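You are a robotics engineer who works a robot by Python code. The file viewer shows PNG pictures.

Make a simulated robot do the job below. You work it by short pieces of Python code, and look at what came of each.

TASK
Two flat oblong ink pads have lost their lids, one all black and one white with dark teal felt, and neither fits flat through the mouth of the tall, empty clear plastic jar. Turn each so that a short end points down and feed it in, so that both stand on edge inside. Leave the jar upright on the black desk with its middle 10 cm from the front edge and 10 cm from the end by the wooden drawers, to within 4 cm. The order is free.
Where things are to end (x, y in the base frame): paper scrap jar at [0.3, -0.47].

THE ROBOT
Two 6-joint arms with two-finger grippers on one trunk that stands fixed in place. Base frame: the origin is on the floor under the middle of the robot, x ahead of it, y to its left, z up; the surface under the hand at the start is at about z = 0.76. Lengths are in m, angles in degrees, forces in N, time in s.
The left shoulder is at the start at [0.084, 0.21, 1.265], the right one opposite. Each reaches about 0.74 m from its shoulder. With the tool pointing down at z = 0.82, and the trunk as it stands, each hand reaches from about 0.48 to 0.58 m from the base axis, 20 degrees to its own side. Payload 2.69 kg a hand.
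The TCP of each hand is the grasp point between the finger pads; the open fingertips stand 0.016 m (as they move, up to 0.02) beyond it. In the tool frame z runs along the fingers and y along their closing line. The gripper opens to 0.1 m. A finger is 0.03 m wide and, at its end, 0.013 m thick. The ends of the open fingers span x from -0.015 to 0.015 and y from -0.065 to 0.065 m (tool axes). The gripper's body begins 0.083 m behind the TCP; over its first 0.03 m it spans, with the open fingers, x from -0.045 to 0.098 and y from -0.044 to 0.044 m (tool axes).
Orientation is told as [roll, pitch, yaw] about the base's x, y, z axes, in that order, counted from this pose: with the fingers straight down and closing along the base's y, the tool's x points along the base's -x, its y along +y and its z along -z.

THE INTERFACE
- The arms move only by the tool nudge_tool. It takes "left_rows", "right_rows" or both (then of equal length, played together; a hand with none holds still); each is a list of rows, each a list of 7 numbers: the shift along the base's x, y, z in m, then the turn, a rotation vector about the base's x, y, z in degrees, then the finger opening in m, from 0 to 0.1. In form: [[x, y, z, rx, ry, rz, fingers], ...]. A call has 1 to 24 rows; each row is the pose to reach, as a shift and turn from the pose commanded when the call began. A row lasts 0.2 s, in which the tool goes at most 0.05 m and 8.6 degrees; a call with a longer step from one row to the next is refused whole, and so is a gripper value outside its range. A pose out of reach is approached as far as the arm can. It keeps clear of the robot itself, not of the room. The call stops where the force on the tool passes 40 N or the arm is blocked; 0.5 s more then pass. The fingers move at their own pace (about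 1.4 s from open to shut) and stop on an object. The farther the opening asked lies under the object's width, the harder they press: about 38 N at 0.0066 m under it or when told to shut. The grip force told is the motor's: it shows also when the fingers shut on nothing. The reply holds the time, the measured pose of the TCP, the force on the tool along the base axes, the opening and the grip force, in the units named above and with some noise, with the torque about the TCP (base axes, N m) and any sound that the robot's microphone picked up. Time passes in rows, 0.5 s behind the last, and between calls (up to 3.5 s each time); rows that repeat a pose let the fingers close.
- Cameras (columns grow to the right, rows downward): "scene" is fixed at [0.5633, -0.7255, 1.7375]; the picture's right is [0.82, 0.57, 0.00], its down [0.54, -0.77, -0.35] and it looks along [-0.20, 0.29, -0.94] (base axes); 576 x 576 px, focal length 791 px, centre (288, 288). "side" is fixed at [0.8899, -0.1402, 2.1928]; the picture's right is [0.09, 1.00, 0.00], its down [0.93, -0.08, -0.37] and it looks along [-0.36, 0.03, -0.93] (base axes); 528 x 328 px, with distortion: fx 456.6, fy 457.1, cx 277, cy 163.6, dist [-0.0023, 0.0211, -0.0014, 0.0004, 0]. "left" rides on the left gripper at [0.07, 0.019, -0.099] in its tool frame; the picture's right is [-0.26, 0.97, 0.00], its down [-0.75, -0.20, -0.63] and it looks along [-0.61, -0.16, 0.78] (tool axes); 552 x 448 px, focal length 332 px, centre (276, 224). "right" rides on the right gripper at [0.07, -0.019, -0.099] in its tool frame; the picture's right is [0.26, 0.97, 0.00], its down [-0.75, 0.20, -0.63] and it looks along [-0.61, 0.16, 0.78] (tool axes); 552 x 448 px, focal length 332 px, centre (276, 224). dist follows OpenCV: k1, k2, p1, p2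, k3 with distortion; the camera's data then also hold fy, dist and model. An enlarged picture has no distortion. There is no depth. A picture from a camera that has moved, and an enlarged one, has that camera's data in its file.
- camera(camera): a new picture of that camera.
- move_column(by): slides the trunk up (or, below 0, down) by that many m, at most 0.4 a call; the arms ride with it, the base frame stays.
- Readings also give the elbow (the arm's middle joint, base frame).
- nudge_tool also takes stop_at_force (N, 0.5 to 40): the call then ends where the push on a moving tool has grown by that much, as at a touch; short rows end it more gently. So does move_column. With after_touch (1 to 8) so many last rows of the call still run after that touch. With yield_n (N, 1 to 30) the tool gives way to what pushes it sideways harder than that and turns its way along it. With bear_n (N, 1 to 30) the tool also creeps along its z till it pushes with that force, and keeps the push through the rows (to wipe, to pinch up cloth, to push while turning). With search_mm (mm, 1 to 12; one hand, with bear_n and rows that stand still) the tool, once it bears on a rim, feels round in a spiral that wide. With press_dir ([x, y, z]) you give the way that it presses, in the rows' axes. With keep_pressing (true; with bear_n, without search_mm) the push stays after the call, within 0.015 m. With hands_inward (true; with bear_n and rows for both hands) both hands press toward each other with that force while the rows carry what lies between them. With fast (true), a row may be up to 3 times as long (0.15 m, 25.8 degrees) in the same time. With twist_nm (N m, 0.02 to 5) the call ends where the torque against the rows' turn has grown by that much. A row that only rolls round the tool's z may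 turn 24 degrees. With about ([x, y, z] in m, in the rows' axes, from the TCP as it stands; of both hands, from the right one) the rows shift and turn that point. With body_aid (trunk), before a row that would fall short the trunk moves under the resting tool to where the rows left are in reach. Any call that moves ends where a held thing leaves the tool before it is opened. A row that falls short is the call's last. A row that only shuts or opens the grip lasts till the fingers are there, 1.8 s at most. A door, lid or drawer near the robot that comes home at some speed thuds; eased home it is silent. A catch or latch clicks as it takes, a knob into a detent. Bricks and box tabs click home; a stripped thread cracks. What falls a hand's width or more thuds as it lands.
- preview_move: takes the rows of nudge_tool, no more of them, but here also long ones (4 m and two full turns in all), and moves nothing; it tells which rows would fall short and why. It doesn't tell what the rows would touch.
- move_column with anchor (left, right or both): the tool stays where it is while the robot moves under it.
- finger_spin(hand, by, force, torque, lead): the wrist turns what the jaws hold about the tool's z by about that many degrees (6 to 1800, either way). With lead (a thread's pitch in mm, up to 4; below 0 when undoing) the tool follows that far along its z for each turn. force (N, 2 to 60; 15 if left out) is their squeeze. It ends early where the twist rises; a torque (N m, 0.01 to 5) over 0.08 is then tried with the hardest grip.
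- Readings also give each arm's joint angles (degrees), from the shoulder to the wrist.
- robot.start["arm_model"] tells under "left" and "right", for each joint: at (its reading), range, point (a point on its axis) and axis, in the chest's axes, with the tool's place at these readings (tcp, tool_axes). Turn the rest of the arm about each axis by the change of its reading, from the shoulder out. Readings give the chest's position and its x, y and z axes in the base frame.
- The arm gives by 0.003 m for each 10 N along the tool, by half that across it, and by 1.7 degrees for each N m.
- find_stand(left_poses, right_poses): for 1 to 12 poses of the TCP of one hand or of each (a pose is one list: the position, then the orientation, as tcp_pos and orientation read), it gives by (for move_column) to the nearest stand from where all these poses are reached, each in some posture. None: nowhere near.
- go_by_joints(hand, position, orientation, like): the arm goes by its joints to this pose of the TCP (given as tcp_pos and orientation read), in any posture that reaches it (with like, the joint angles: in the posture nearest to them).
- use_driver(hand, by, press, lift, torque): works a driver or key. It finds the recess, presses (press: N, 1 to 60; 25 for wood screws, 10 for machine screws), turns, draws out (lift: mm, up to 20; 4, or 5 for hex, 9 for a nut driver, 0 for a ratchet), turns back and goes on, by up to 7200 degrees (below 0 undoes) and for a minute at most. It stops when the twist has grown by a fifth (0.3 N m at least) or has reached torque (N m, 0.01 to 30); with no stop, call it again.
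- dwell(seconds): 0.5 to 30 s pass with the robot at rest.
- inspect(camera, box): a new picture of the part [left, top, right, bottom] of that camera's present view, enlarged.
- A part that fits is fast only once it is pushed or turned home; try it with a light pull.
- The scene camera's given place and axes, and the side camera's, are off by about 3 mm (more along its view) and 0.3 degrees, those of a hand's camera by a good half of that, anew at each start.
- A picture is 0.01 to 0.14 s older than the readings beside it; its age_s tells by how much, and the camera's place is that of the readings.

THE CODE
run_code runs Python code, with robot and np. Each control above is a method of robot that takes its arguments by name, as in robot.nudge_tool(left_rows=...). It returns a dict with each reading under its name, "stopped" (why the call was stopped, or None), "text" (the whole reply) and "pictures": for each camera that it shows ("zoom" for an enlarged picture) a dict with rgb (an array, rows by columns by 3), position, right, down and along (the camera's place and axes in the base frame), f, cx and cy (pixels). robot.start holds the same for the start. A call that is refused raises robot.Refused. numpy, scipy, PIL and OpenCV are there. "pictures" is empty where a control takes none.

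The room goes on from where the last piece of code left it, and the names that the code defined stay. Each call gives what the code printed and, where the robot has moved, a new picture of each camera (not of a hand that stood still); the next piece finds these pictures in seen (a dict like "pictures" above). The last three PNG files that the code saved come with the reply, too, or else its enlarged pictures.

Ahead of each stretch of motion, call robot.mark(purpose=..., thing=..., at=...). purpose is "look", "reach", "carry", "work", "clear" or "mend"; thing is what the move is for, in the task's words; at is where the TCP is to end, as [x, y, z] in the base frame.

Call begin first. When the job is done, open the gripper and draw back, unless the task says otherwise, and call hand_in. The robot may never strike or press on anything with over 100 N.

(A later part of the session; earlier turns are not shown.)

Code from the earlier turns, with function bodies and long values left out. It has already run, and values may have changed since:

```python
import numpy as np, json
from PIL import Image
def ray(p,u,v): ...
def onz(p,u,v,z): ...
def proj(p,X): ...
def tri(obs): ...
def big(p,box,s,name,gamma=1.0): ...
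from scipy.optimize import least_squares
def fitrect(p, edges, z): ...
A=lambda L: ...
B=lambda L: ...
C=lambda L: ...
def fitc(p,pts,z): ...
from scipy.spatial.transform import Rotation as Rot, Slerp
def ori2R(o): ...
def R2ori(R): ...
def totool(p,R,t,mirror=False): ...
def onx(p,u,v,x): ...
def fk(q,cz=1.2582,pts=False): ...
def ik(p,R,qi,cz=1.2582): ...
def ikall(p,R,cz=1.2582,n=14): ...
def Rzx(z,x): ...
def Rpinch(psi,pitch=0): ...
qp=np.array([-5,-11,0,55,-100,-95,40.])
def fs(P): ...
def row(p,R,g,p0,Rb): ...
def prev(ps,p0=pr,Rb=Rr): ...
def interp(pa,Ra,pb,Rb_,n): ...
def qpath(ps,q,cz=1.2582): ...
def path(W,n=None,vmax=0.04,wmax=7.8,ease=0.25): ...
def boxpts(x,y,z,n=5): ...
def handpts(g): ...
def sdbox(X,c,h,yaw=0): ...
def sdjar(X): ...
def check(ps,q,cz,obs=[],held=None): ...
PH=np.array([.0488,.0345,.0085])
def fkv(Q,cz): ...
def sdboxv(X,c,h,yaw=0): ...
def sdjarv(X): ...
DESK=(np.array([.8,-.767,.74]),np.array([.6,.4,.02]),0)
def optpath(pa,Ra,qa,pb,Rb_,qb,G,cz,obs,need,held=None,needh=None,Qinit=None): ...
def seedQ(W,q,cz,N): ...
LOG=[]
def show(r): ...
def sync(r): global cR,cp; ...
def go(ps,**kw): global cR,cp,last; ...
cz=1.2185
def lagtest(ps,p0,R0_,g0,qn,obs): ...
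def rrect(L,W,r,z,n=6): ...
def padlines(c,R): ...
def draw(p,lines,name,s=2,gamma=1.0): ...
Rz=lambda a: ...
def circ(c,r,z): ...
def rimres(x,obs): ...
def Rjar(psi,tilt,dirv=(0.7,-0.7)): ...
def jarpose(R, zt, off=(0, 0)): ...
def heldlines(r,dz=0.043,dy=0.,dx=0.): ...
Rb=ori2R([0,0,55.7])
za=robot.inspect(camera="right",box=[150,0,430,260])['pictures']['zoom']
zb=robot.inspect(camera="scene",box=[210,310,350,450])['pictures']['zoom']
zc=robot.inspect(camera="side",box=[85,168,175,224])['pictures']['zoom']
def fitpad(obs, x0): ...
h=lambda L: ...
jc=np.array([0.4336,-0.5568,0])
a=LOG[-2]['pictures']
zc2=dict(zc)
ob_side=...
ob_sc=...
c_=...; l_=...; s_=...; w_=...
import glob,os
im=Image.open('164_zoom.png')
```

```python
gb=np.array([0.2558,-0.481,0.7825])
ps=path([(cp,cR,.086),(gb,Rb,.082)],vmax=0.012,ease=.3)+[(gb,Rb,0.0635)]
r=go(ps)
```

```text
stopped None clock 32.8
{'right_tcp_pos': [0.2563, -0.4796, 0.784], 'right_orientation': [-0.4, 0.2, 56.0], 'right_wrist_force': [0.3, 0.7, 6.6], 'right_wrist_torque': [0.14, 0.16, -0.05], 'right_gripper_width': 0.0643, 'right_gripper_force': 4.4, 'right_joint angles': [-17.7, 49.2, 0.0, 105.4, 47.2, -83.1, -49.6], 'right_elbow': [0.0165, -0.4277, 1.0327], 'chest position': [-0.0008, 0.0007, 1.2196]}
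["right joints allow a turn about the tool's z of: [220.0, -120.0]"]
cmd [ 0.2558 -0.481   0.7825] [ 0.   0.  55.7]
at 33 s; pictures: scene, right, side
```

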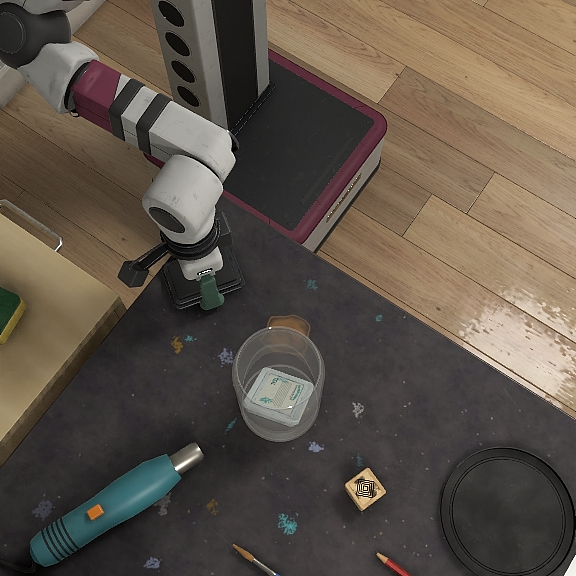

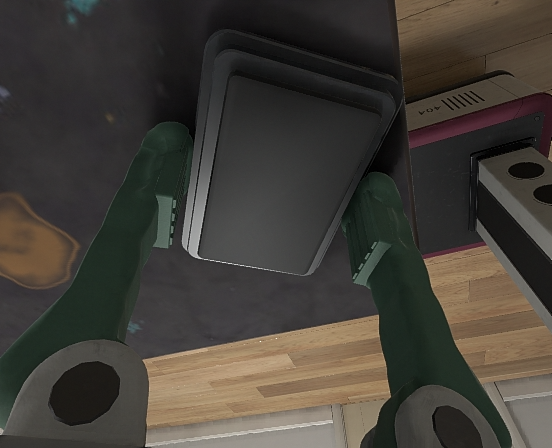

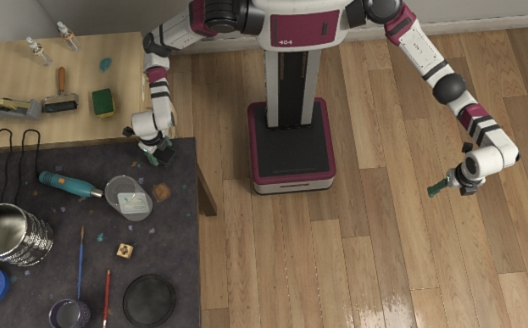

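```python
za=robot.inspect(camera="right",box=[120,90,430,300])['pictures']['zoom'];draw(za,[],'a.png',gamma=.5)
zb=robot.inspect(camera="scene",box=[165,245,255,335])['pictures']['zoom'];draw(zb,padlines(np.array([0.2558,-0.4795,0.7605]),Rz(55.7))[:0],'b.png',gamma=.55)
zc=robot.inspect(camera="side",box=[115,125,203,180])['pictures']['zoom'];draw(zc,[],'c.png',gamma=.6)
```

```text
at 33 s; pictures: a.png, b.png, c.png
```

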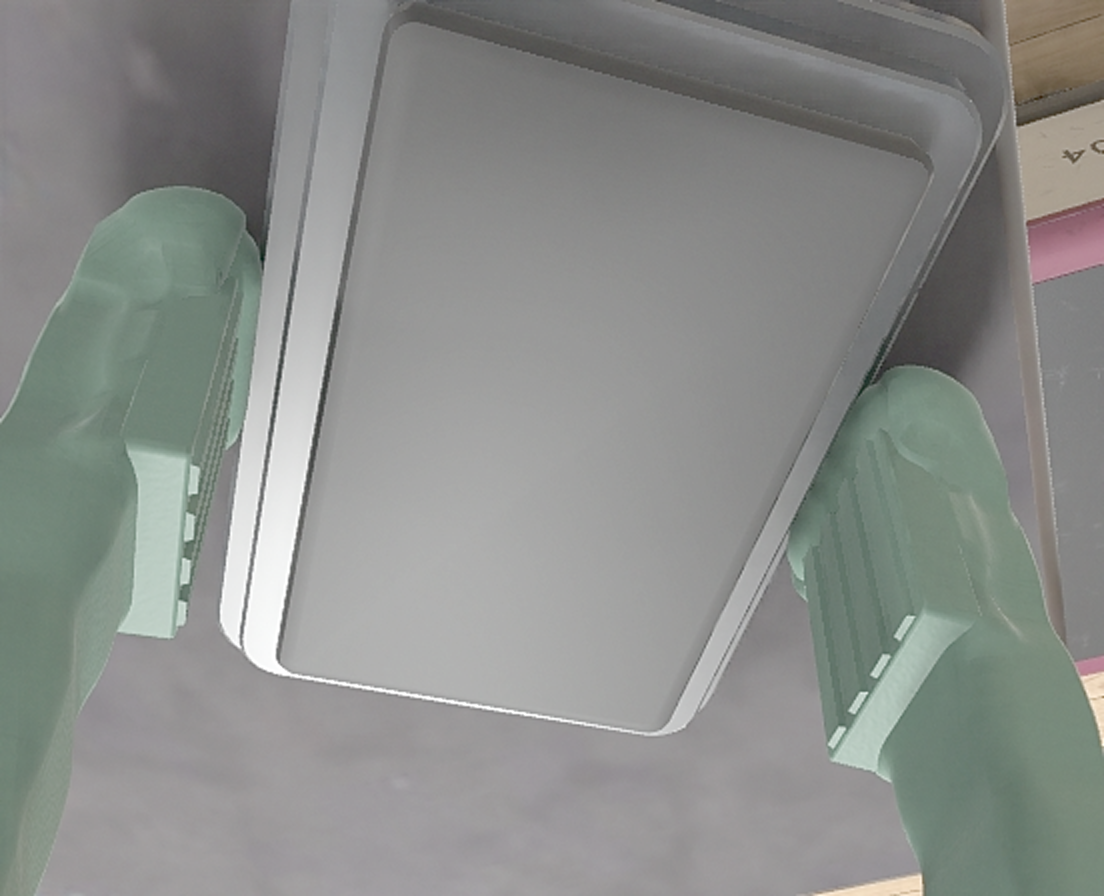

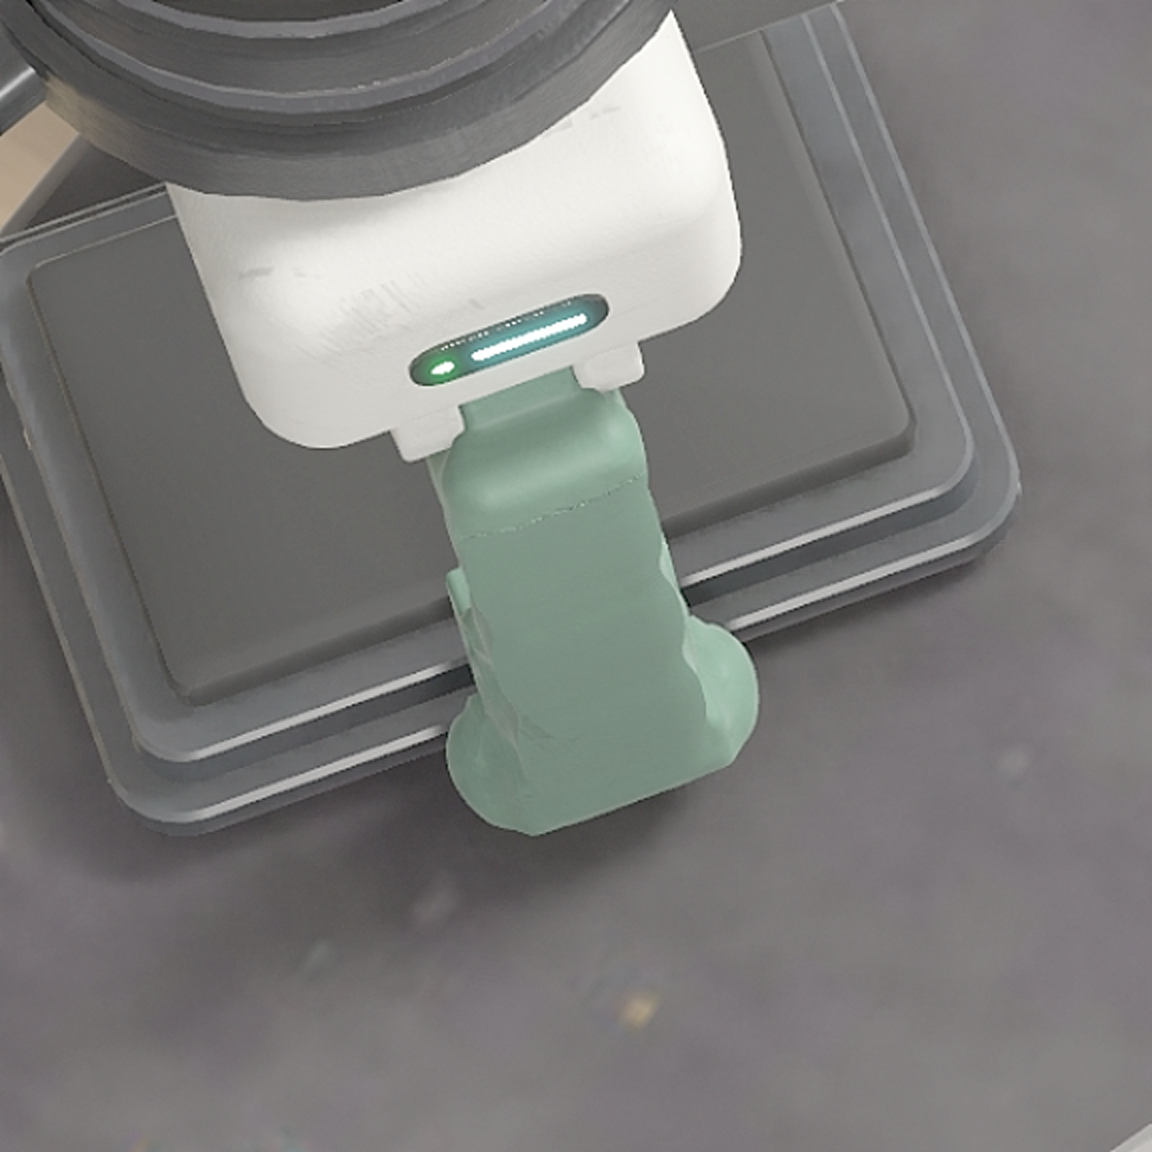

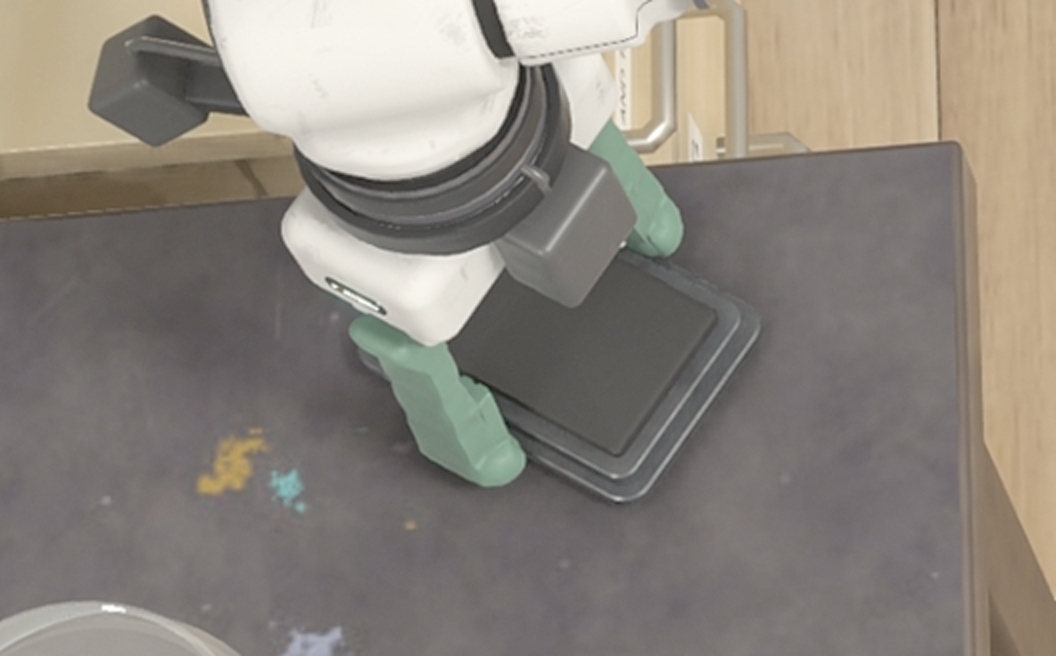

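```python
gb2=gb+[0,0,0.002]
r=go([(gb2,Rb,0.060),(gb2,Rb,0.055)])
```

```text
stopped None clock 34.3
{'right_tcp_pos': [0.2554, -0.4802, 0.7911], 'right_orientation': [-0.1, 0.4, 55.9], 'right_wrist_force': [1.7, -1.2, 17.7], 'right_wrist_torque': [0.33, 0.51, -0.04], 'right_gripper_width': 0.0583, 'right_gripper_force': 18.3, 'right_joint angles': [-17.7, 50.6, 0.0, 106.0, 48.8, -83.6, -48.7], 'right_elbow': [0.0174, -0.434, 1.042], 'chest position': [-0.0013, 0.0025, 1.2187]}
["right joints allow a turn about the tool's z of: [220.0, -120.0]"]
cmd [ 0.2558 -0.481   0.7845] [ 0.   0.  55.7]
at 34 s; pictures: scene, right, side
```

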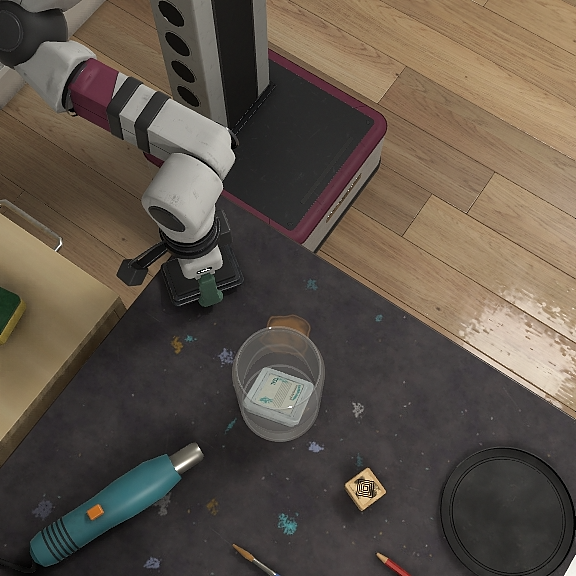

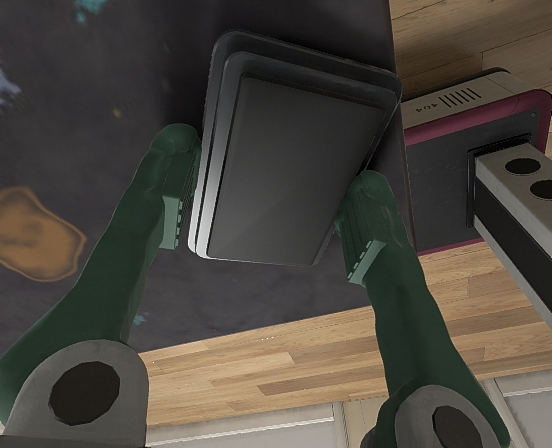

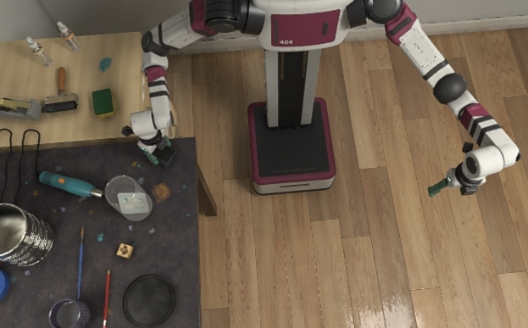

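```python
gb3=np.array([0.2558,-0.481,0.781])
robot.mark(purpose="mend",thing="black ink pad",at=gb3.tolist())
r=go([(gb2,Rb,0.061),(gb2,Rb,0.067),(gb2-[0,0,.001],Rb,0.074),(gb3,Rb,0.074)])
za=robot.inspect(camera="right",box=[110,10,440,300])['pictures']['zoom'];draw(za,padlines(np.array([0.2558,-0.4805,0.7605]),Rz(55.7)),'a.png',gamma=.5)
```

```text
stopped None clock 36.9
{'right_tcp_pos': [0.2583, -0.4821, 0.792], 'right_orientation': [0.6, 0.2, 56.2], 'right_wrist_force': [4.3, -4.2, 29.5], 'right_wrist_torque': [0.64, 0.97, 0.1], 'right_gripper_width': 0.0732, 'right_gripper_force': 0.1, 'right_joint angles': [-16.9, 50.9, 0.0, 105.2, 49.7, -84.3, -49.4], 'right_elbow': [0.0217, -0.4371, 1.0413], 'chest position': [-0.0018, 0.0033, 1.2184]}
["right joints allow a turn about the tool's z of: [220.0, -120.0]"]
cmd [ 0.2558 -0.481   0.781 ] [ 0.   0.  55.7]
at 37 s; pictures: scene, right, side, a.png
```

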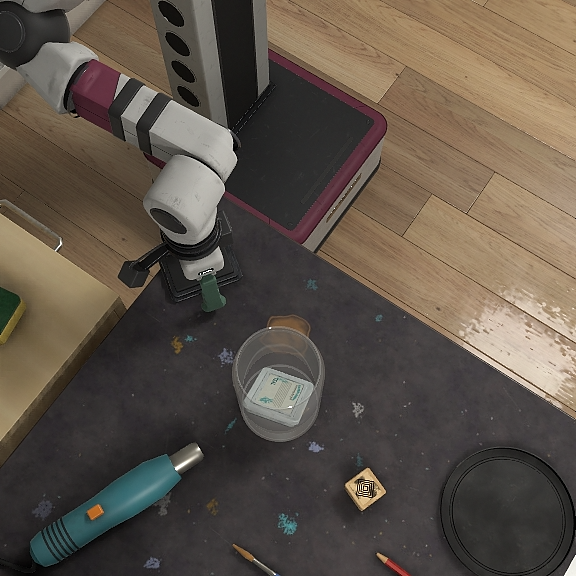

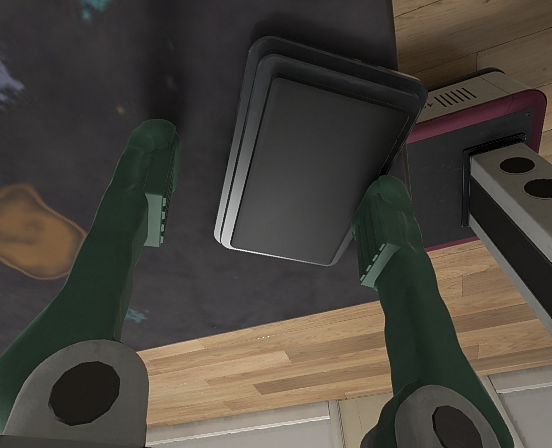

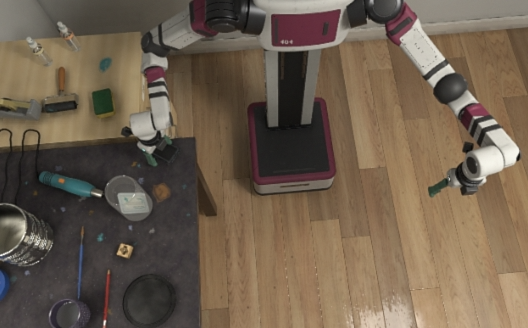

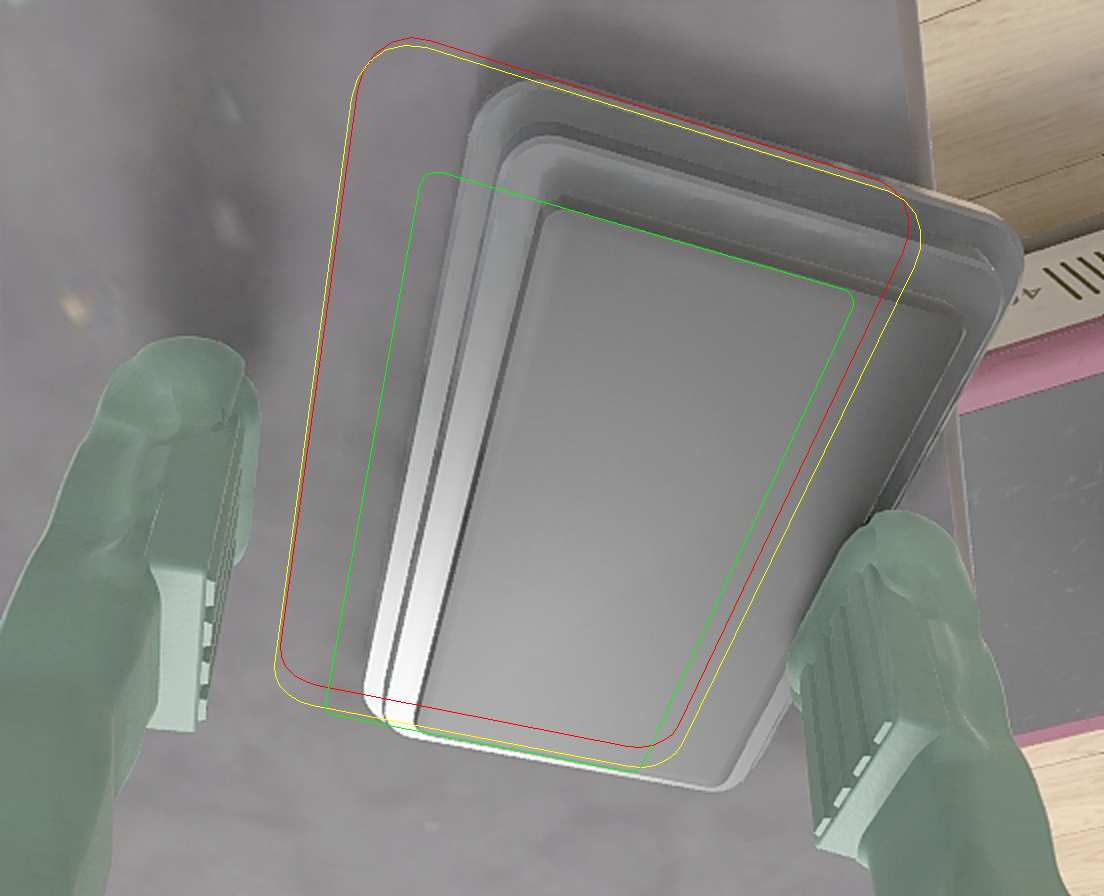

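```python
gb4=np.array([0.2558,-0.481,0.7905])
r=go([(gb3+[0,0,.005],Rb,0.074),(gb4,Rb,0.068),(gb4,Rb,0.044)])
za=robot.inspect(camera="right",box=[110,10,440,300])['pictures']['zoom'];draw(za,padlines(np.array([0.2558,-0.4805,0.7605]),Rz(55.7)),'a.png',gamma=.5)
```

```text
stopped None clock 38.3
{'right_tcp_pos': [0.2529, -0.4796, 0.7954], 'right_orientation': [-0.2, 0.3, 55.8], 'right_wrist_force': [-2.3, 1.1, 13.2], 'right_wrist_torque': [0.19, 0.2, -0.01], 'right_gripper_width': 0.0444, 'right_gripper_force': 3.0, 'right_joint angles': [-18.6, 51.4, 0.0, 107.4, 49.2, -83.3, -47.7], 'right_elbow': [0.0123, -0.4337, 1.0471], 'chest position': [-0.0016, 0.0029, 1.2174]}
["right joints allow a turn about the tool's z of: [220.0, -120.0]"]
cmd [ 0.2558 -0.481   0.7905] [ 0.   0.  55.7]
at 38 s; pictures: scene, right, side, a.png
```

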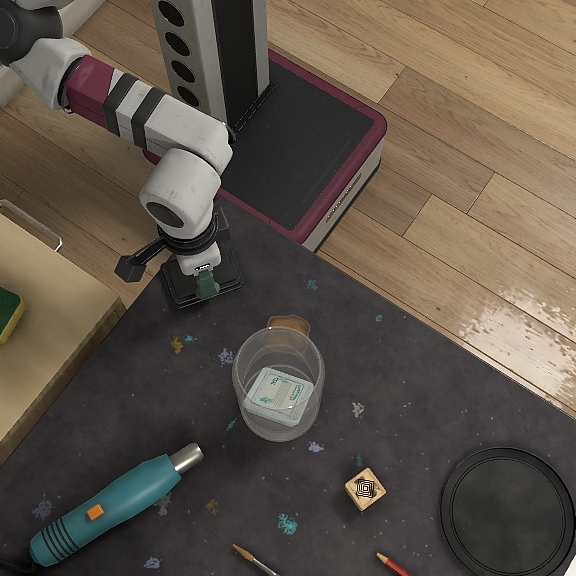

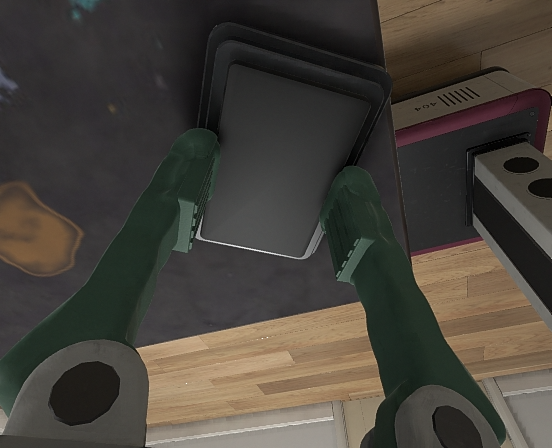

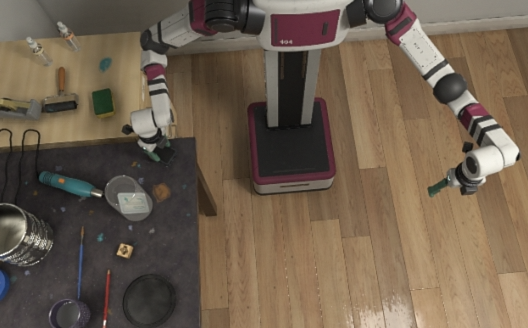

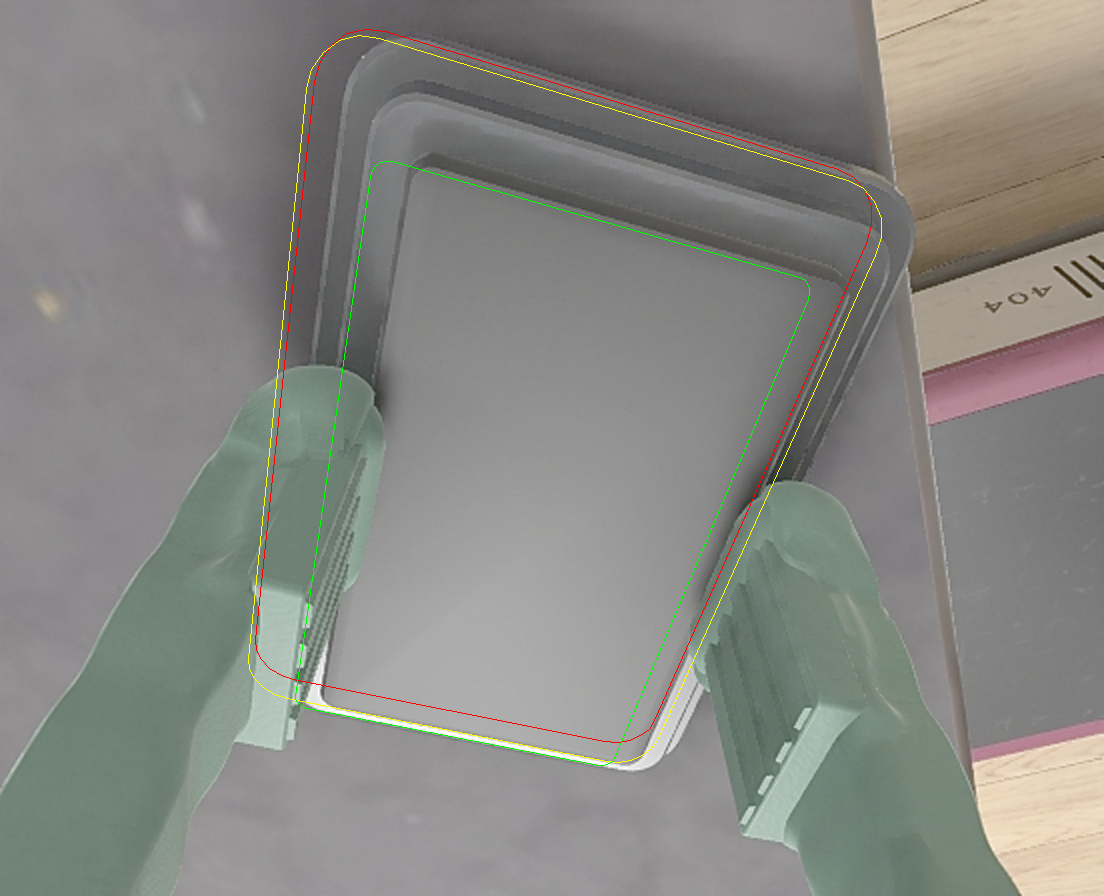

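```python
Rb2=ori2R([0,0,100]);gb5=np.array([0.333,-0.381,0.7922])
robot.mark(purpose="carry",thing="black ink pad",at=gb5.tolist())
s_=Slerp([0,1],Rot.from_matrix([cR,Rb2]))
m=cp+(gb5-cp)*.08;m[2]=.7922
ps=path([(cp,cR,.044),(m,s_(.08).as_matrix(),.044),(gb5,Rb2,.044)],vmax=0.014,ease=.25);print(len(ps))
r=go(ps)
Lb=padlines(np.array([0.3305,-0.381,0.7605]),Rz(100))+[np.array([[.2,-.3655,.759],[.6,-.3655,.759]])]
za=robot.inspect(camera="right",box=[90,0,470,310])['pictures']['zoom'];draw(za,Lb,'a.png',gamma=.5)
zb=robot.inspect(camera="scene",box=[230,190,350,310])['pictures']['zoom'];draw(zb,Lb,'b.png',gamma=.6)
```

```text
13
stopped None clock 41.2
{'right_tcp_pos': [0.3335, -0.3822, 0.7944], 'right_orientation': [-0.6, 0.3, 99.9], 'right_wrist_force': [-1.3, -1.8, 9.7], 'right_wrist_torque': [-0.03, 0.09, 0.03], 'right_gripper_width': 0.0435, 'right_gripper_force': 0.8, 'right_joint angles': [-1.3, 27.6, 0.0, 108.0, 28.4, -104.2, -91.8], 'right_elbow': [0.0899, -0.3474, 0.9634], 'chest position': [-0.0028, 0.0008, 1.2194]}
["right joints allow a turn about the tool's z of: [260.0, -80.0]"]
cmd [ 0.333  -0.381   0.7922] [  0.   0. 100.]
at 41 s; pictures: scene, right, side, a.png, b.png
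```

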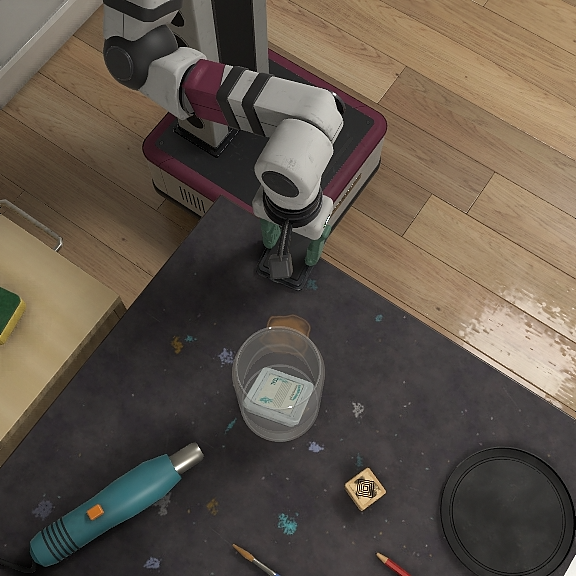

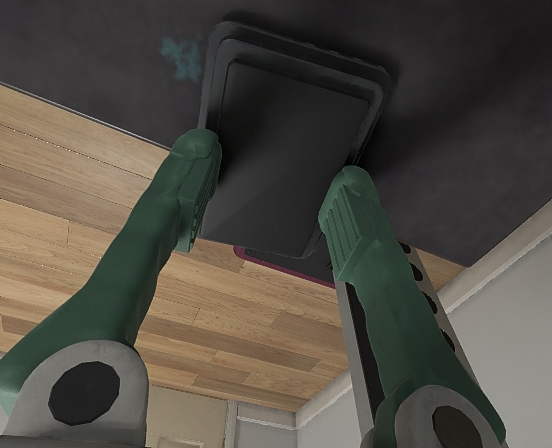

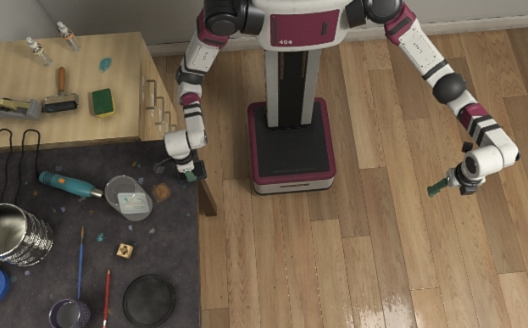

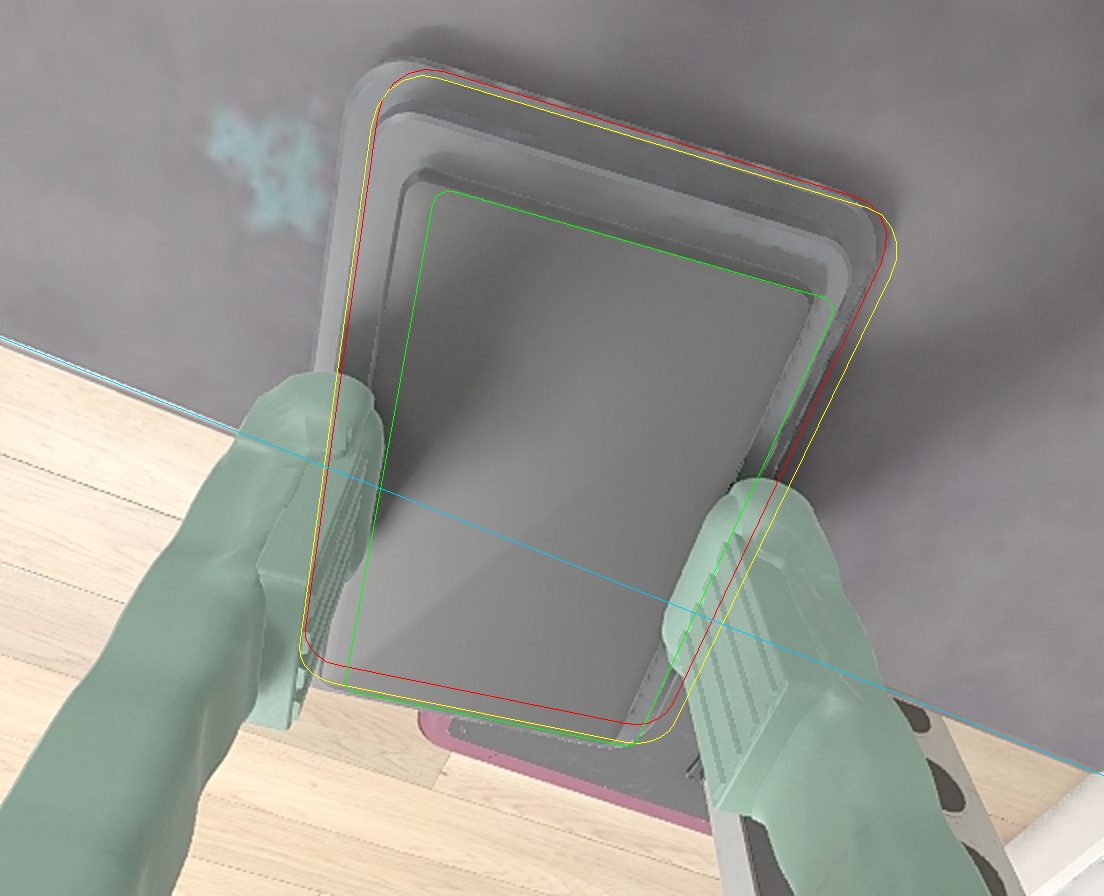

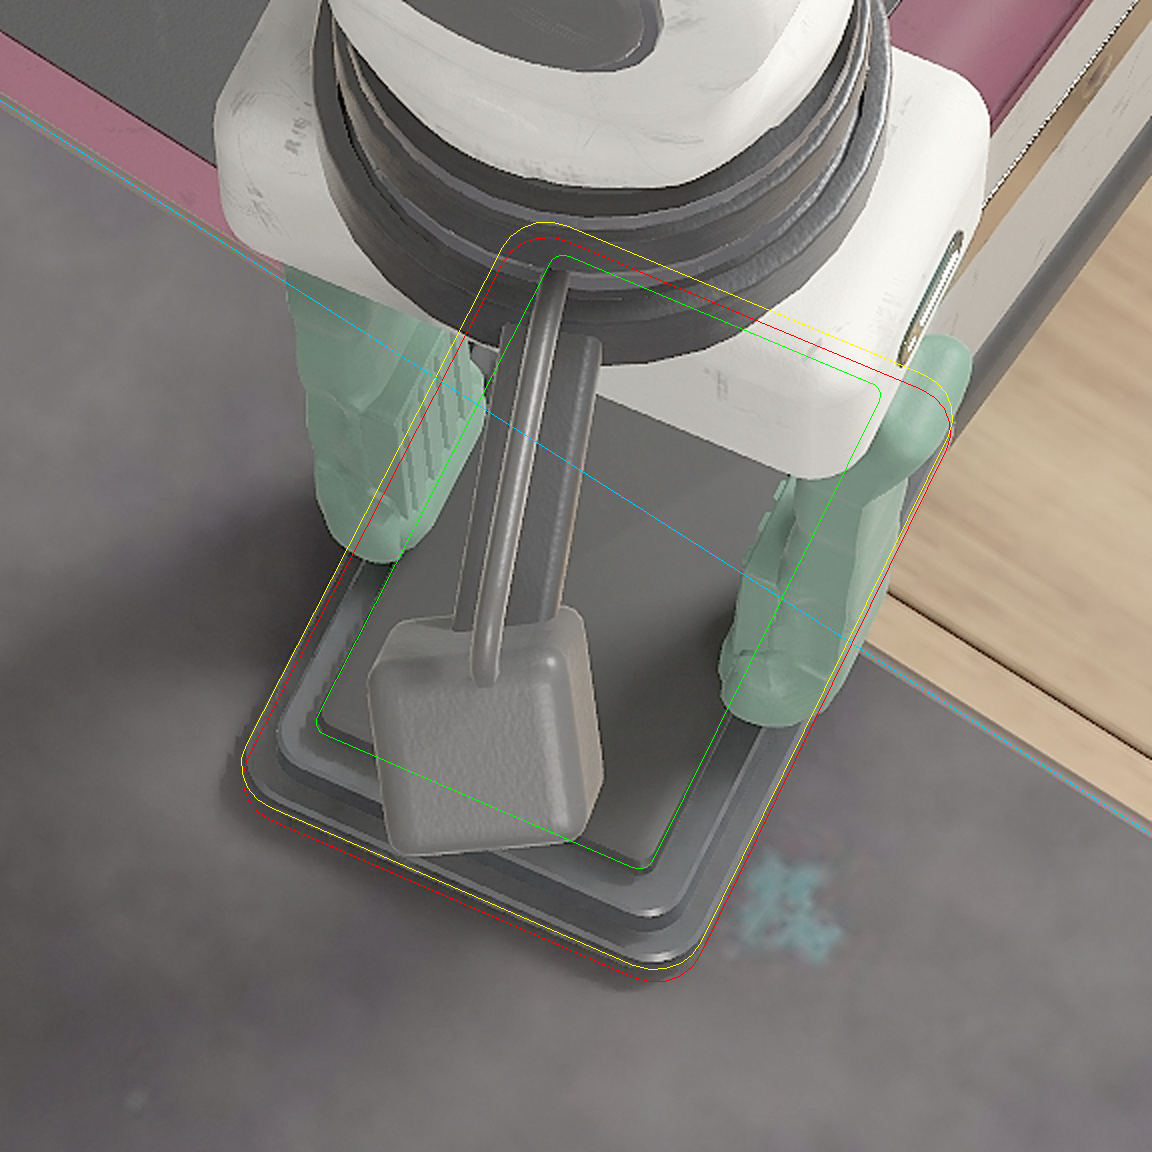

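```python
bc=np.array([0.3313,-0.3808,0.7685]);b2=(bc,PH,99.8);Rp=Rpinch(9.8);pp=bc-Rp[:,2]*0.047+[0.0005,0,0.0005]
N=23;k=np.arange(N+1)
p1=np.array([0.333,-0.3815,0.802])
G=np.interp(k,[0,1,9,18,N],[.044,.046,.088,.088,.062])
need=np.array([np.interp(k,[0,3,N-3,N],[.01,.016,.016,.008]),np.interp(k,[0,2,5,N-3,N],[.004,.014,.02,.02,.018]),np.full(N+1,.025)])
qn=np.array(last['right_joint angles'])
sl=Slerp([0,1],Rot.from_matrix([cR,Rp]))
W=[(p1,cR,.085),(p1+[0,0.0,.012],sl(0.04).as_matrix(),.085),(pp+[0,-0.04,0.075],sl(.45).as_matrix(),.08),(pp+[-0.01,0.02,0.04],sl(.8).as_matrix(),.07),(pp,Rp,.06)]
ps=[(p1,cR,.044)]+optpath(p1,cR,qn,pp,Rp,qp,G,cz,[DESK,b2],need,Qinit=seedQ(W,qn,cz,N))
q=check(ps,qn,cz,[b2])
lagtest(ps,cp,cR,.044,qn,[b2,DESK])
print(robot.preview_move(right_rows=[row(p,R,g,cp,cR) for p,R,g in ps])['text'])
```

```text
ik err 0.0 0.0 cost 293 wmax 7.3 turn 125.0 len 0.254
[ 0.333 -0.382  0.802] 0.044 [  -1   28  109   30 -106  -91    0] mm [22 44  5]
[ 0.335 -0.38   0.807] 0.046 [  -1   28  111   29 -106  -90    0] mm [26 46  9]
[ 0.339 -0.377  0.814] 0.051 [  -2   28  113   28 -106  -88    0] mm [31 50 14]
[ 0.343 -0.373  0.821] 0.056 [  -3   27  116   25 -105  -86    0] mm [36 57 19]
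[ 0.349 -0.369  0.828] 0.062 [  -3   25  119   21 -104  -84    0] mm [41 65 23]
[ 0.355 -0.364  0.836] 0.067 [  -4   21  121   15 -102  -83    0] mm [44 73 26]
[ 0.362 -0.36   0.842] 0.072 [ -5  17 122   8 -99 -83   0] mm [47 83 27]
[ 0.37  -0.356  0.847] 0.077 [ -5  13 123   0 -95 -83   0] mm [48 94 28]
[ 0.378 -0.351  0.851] 0.083 [ -5   8 122  -7 -90 -82   0] mm [ 49 106  27]
[ 0.387 -0.348  0.853] 0.088 [ -6   3 120 -15 -83 -80   0] mm [ 47 117  23]
[ 0.396 -0.344  0.853] 0.088 [ -7  -2 117 -22 -74 -76   0] mm [ 44 128  22]
[ 0.403 -0.341  0.85 ] 0.088 [ -8  -6 113 -31 -63 -69   0] mm [ 39 134  20]
[ 0.409 -0.337  0.843] 0.088 [-10  -8 106 -41 -53 -58   0] mm [ 32 136  21]
[ 0.412 -0.333  0.834] 0.088 [-11  -9  98 -55 -44 -42   0] mm [ 28 140  21]
[ 0.412 -0.327  0.824] 0.088 [-11  -9  90 -70 -40 -23   0] mm [ 29 145  20]
[ 0.409 -0.321  0.813] 0.088 [-11  -9  83 -86 -41  -4   0] mm [ 31 151  21]
[ 0.402 -0.316  0.802] 0.088 [-10  -9  75 -98 -47  11   0] mm [ 34 158  22]
[ 0.393 -0.313  0.791] 0.088 [  -7   -9   66 -105  -55   23    0] mm [ 36 164  20]
[ 0.381 -0.312  0.783] 0.088 [  -4   -9   57 -108  -64   31    0] mm [ 35 169  20]
[ 0.368 -0.315  0.777] 0.083 [  -1   -9   49 -108  -73   37    0] mm [ 31 173  21]
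[ 0.355 -0.32   0.773] 0.078 [   2   -9   42 -106  -80   42    0] mm [ 25 177  22]
[ 0.341 -0.326  0.771] 0.072 [   4   -8   37 -104  -86   47    0] mm [ 19 176  22]
[ 0.331 -0.331  0.77 ] 0.067 [   5   -8   33 -102  -89   50    0] mm [ 14 176  20]
[ 0.324 -0.334  0.769] 0.062 [   6   -8   31 -100  -92   53    0] mm [ 10 176  19]
0 3 [-4, 4, 8, 14, 19, 24, 27, 29, 30, 30, 27, 26, 22, 20, 21, 19, 21, 22, 19, 19, 23, 25, 26, 25, 24, 22, 21]
0 3 [12, 21, 25, 31, 36, 41, 46, 49, 51, 52, 50, 46, 40, 32, 27, 28, 30, 33, 35, 34, 30, 25, 19, 13, 10, 10, 10]
0.5 1.5 [-4, -1, 7, 11, 17, 22, 27, 31, 34, 36, 36, 38, 42, 45, 46, 39, 29, 22, 15, 7, 11, 17, 19, 20, 20, 20, 19]
0.5 1.5 [12, 15, 24, 28, 34, 39, 44, 49, 52, 55, 57, 56, 56, 52, 45, 38, 32, 30, 28, 28, 26, 22, 18, 13, 10, 10, 10]
-0.3 1.5 [-1, 6, 10, 15, 19, 22, 24, 25, 24, 22, 17, 11, 3, 6, 9, 15, 21, 25, 26, 27, 28, 27, 25, 24, 21, 20, 19]
-0.3 1.5 [15, 23, 27, 32, 37, 40, 43, 46, 46, 45, 42, 36, 30, 25, 26, 27, 33, 38, 40, 38, 32, 25, 19, 13, 10, 10, 10]
every row is in reach
at 41 s; pictures: scene, side
```

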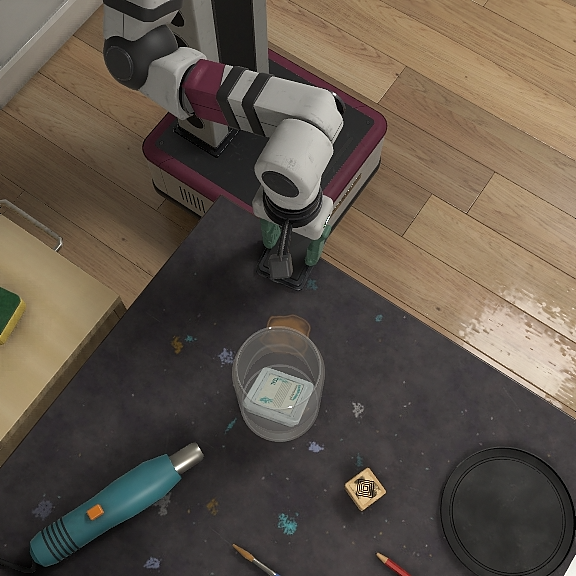

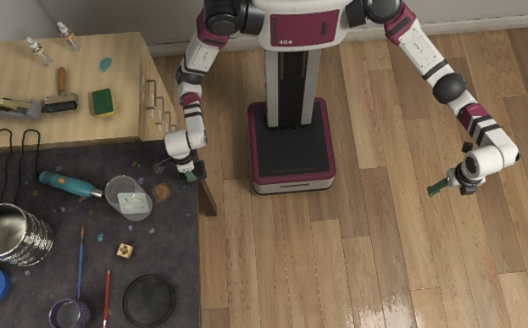

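```python
need=np.array([np.interp(k,[0,3,N-3,N],[.01,.016,.016,.008]),np.interp(k,[0,2,7,14,N-3,N],[.004,.014,.026,.025,.021,.018]),np.full(N+1,.025)])
Qs=qpath([(p,R) for p,R,g in ps],qn,cz)[:,:6]
ps=[(p1,cR,.044)]+optpath(p1,cR,qn,pp,Rp,qp,G,cz,[DESK,b2],need,Qinit=Qs)
q=check(ps,qn,cz,[b2])
t=robot.preview_move(right_rows=[row(p,R,g,cp,cR) for p,R,g in ps])['text'];print(t)
cl=[sdbox(np.vstack(handpts(g))@R.T+p,*b2) for p,R,g in ps]
if t.startswith('every') and min(cl[4:])>0.017:
    robot.mark(purpose="reach",thing="black ink pad",at=(pp+Rp[:,2]*0.002).tolist())
    r=go(ps)
    Lb=padlines(np.array([*bc[:2],0.76]),Rz(99.8))+[np.array([[.27,-.3655,.759],[.6,-.3655,.759]])]
    za=robot.inspect(camera="right",box=[130,30,440,290])['pictures']['zoom'];draw(za,Lb,'a.png',gamma=.6)
    zb=robot.inspect(camera="scene",box=[240,175,360,295])['pictures']['zoom'];draw(zb,Lb,'b.png',gamma=.7)
```

```text
ik err 0.0 0.0 cost 265 wmax 6.66 turn 123.0 len 0.266
[ 0.333 -0.382  0.802] 0.044 [  -1   28  109   30 -106  -91    0] mm [22 44  5]
[ 0.337 -0.38   0.807] 0.046 [  -1   27  111   27 -106  -90    0] mm [26 47  9]
[ 0.344 -0.376  0.814] 0.051 [  -1   25  113   23 -107  -89    0] mm [31 51 14]
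[ 0.352 -0.373  0.822] 0.056 [  -1   23  115   18 -106  -88    0] mm [36 61 18]
[ 0.362 -0.369  0.829] 0.062 [   0   20  116   11 -104  -87    0] mm [40 67 22]
[ 0.372 -0.365  0.836] 0.067 [   0   16  117    5 -102  -86    0] mm [44 76 25]
[ 0.382 -0.36   0.843] 0.072 [  0  12 117  -3 -99 -85   0] mm [47 86 27]
[ 0.392 -0.356  0.848] 0.077 [  0   8 116 -10 -94 -84   0] mm [49 97 27]
[ 0.402 -0.352  0.851] 0.083 [  0   4 114 -18 -88 -81   0] mm [ 48 109  26]
[ 0.41  -0.348  0.851] 0.088 [ -1  -1 111 -25 -81 -77   0] mm [ 46 120  26]
[ 0.417 -0.344  0.847] 0.088 [ -1  -4 107 -33 -73 -71   0] mm [ 40 131  26]
[ 0.422 -0.341  0.841] 0.088 [ -2  -7 102 -41 -66 -62   0] mm [ 34 134  25]
[ 0.424 -0.338  0.832] 0.088 [ -3  -8  96 -50 -59 -50   0] mm [ 27 135  27]
[ 0.424 -0.335  0.822] 0.088 [ -4  -9  90 -59 -55 -37   0] mm [ 25 135  25]
[ 0.421 -0.332  0.811] 0.088 [ -4  -9  84 -69 -53 -22   0] mm [ 24 136  26]
[ 0.416 -0.329  0.8  ] 0.088 [ -4  -9  77 -78 -53  -8   0] mm [ 26 138  25]
[ 0.409 -0.326  0.79 ] 0.088 [ -3  -9  70 -86 -56   5   0] mm [ 29 141  26]
[ 0.399 -0.324  0.781] 0.088 [ -2  -9  64 -93 -60  17   0] mm [ 30 146  23]
[ 0.386 -0.324  0.775] 0.088 [ -1  -9  57 -97 -66  27   0] mm [ 29 151  22]
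[ 0.372 -0.325  0.771] 0.083 [   0   -9   51 -100  -72   34    0] mm [ 25 158  23]
[ 0.357 -0.328  0.77 ] 0.078 [   2   -9   46 -101  -78   40    0] mm [ 21 165  23]
[ 0.342 -0.331  0.769] 0.072 [   3   -8   40 -102  -84   45    0] mm [ 16 169  22]
[ 0.331 -0.333  0.769] 0.067 [   5   -8   35 -101  -88   49    0] mm [ 13 173  21]
[ 0.324 -0.334  0.769] 0.062 [   6   -8   31 -100  -92   53    0] mm [ 10 176  19]
every row is in reach
stopped None clock 46.6
{'right_tcp_pos': [0.3224, -0.3355, 0.7675], 'right_orientation': [-90.5, -0.1, 9.7], 'right_wrist_force': [-0.2, 0.7, -0.2], 'right_wrist_torque': [-0.02, -0.03, 0.03], 'right_gripper_width': 0.0616, 'right_gripper_force': 0.1, 'right_joint angles': [6.7, -7.5, 0.0, 29.2, -100.1, -92.4, 53.9], 'right_elbow': [0.1288, -0.1726, 0.9395], 'chest position': [0.0007, -0.0, 1.2182]}
["right joints allow a turn about the tool's z of: [110.0, -220.0]"]
cmd [ 0.3238 -0.3345  0.769 ] [-90.   -0.    9.8]
at 47 s; pictures: scene, right, side, a.png, b.png
```

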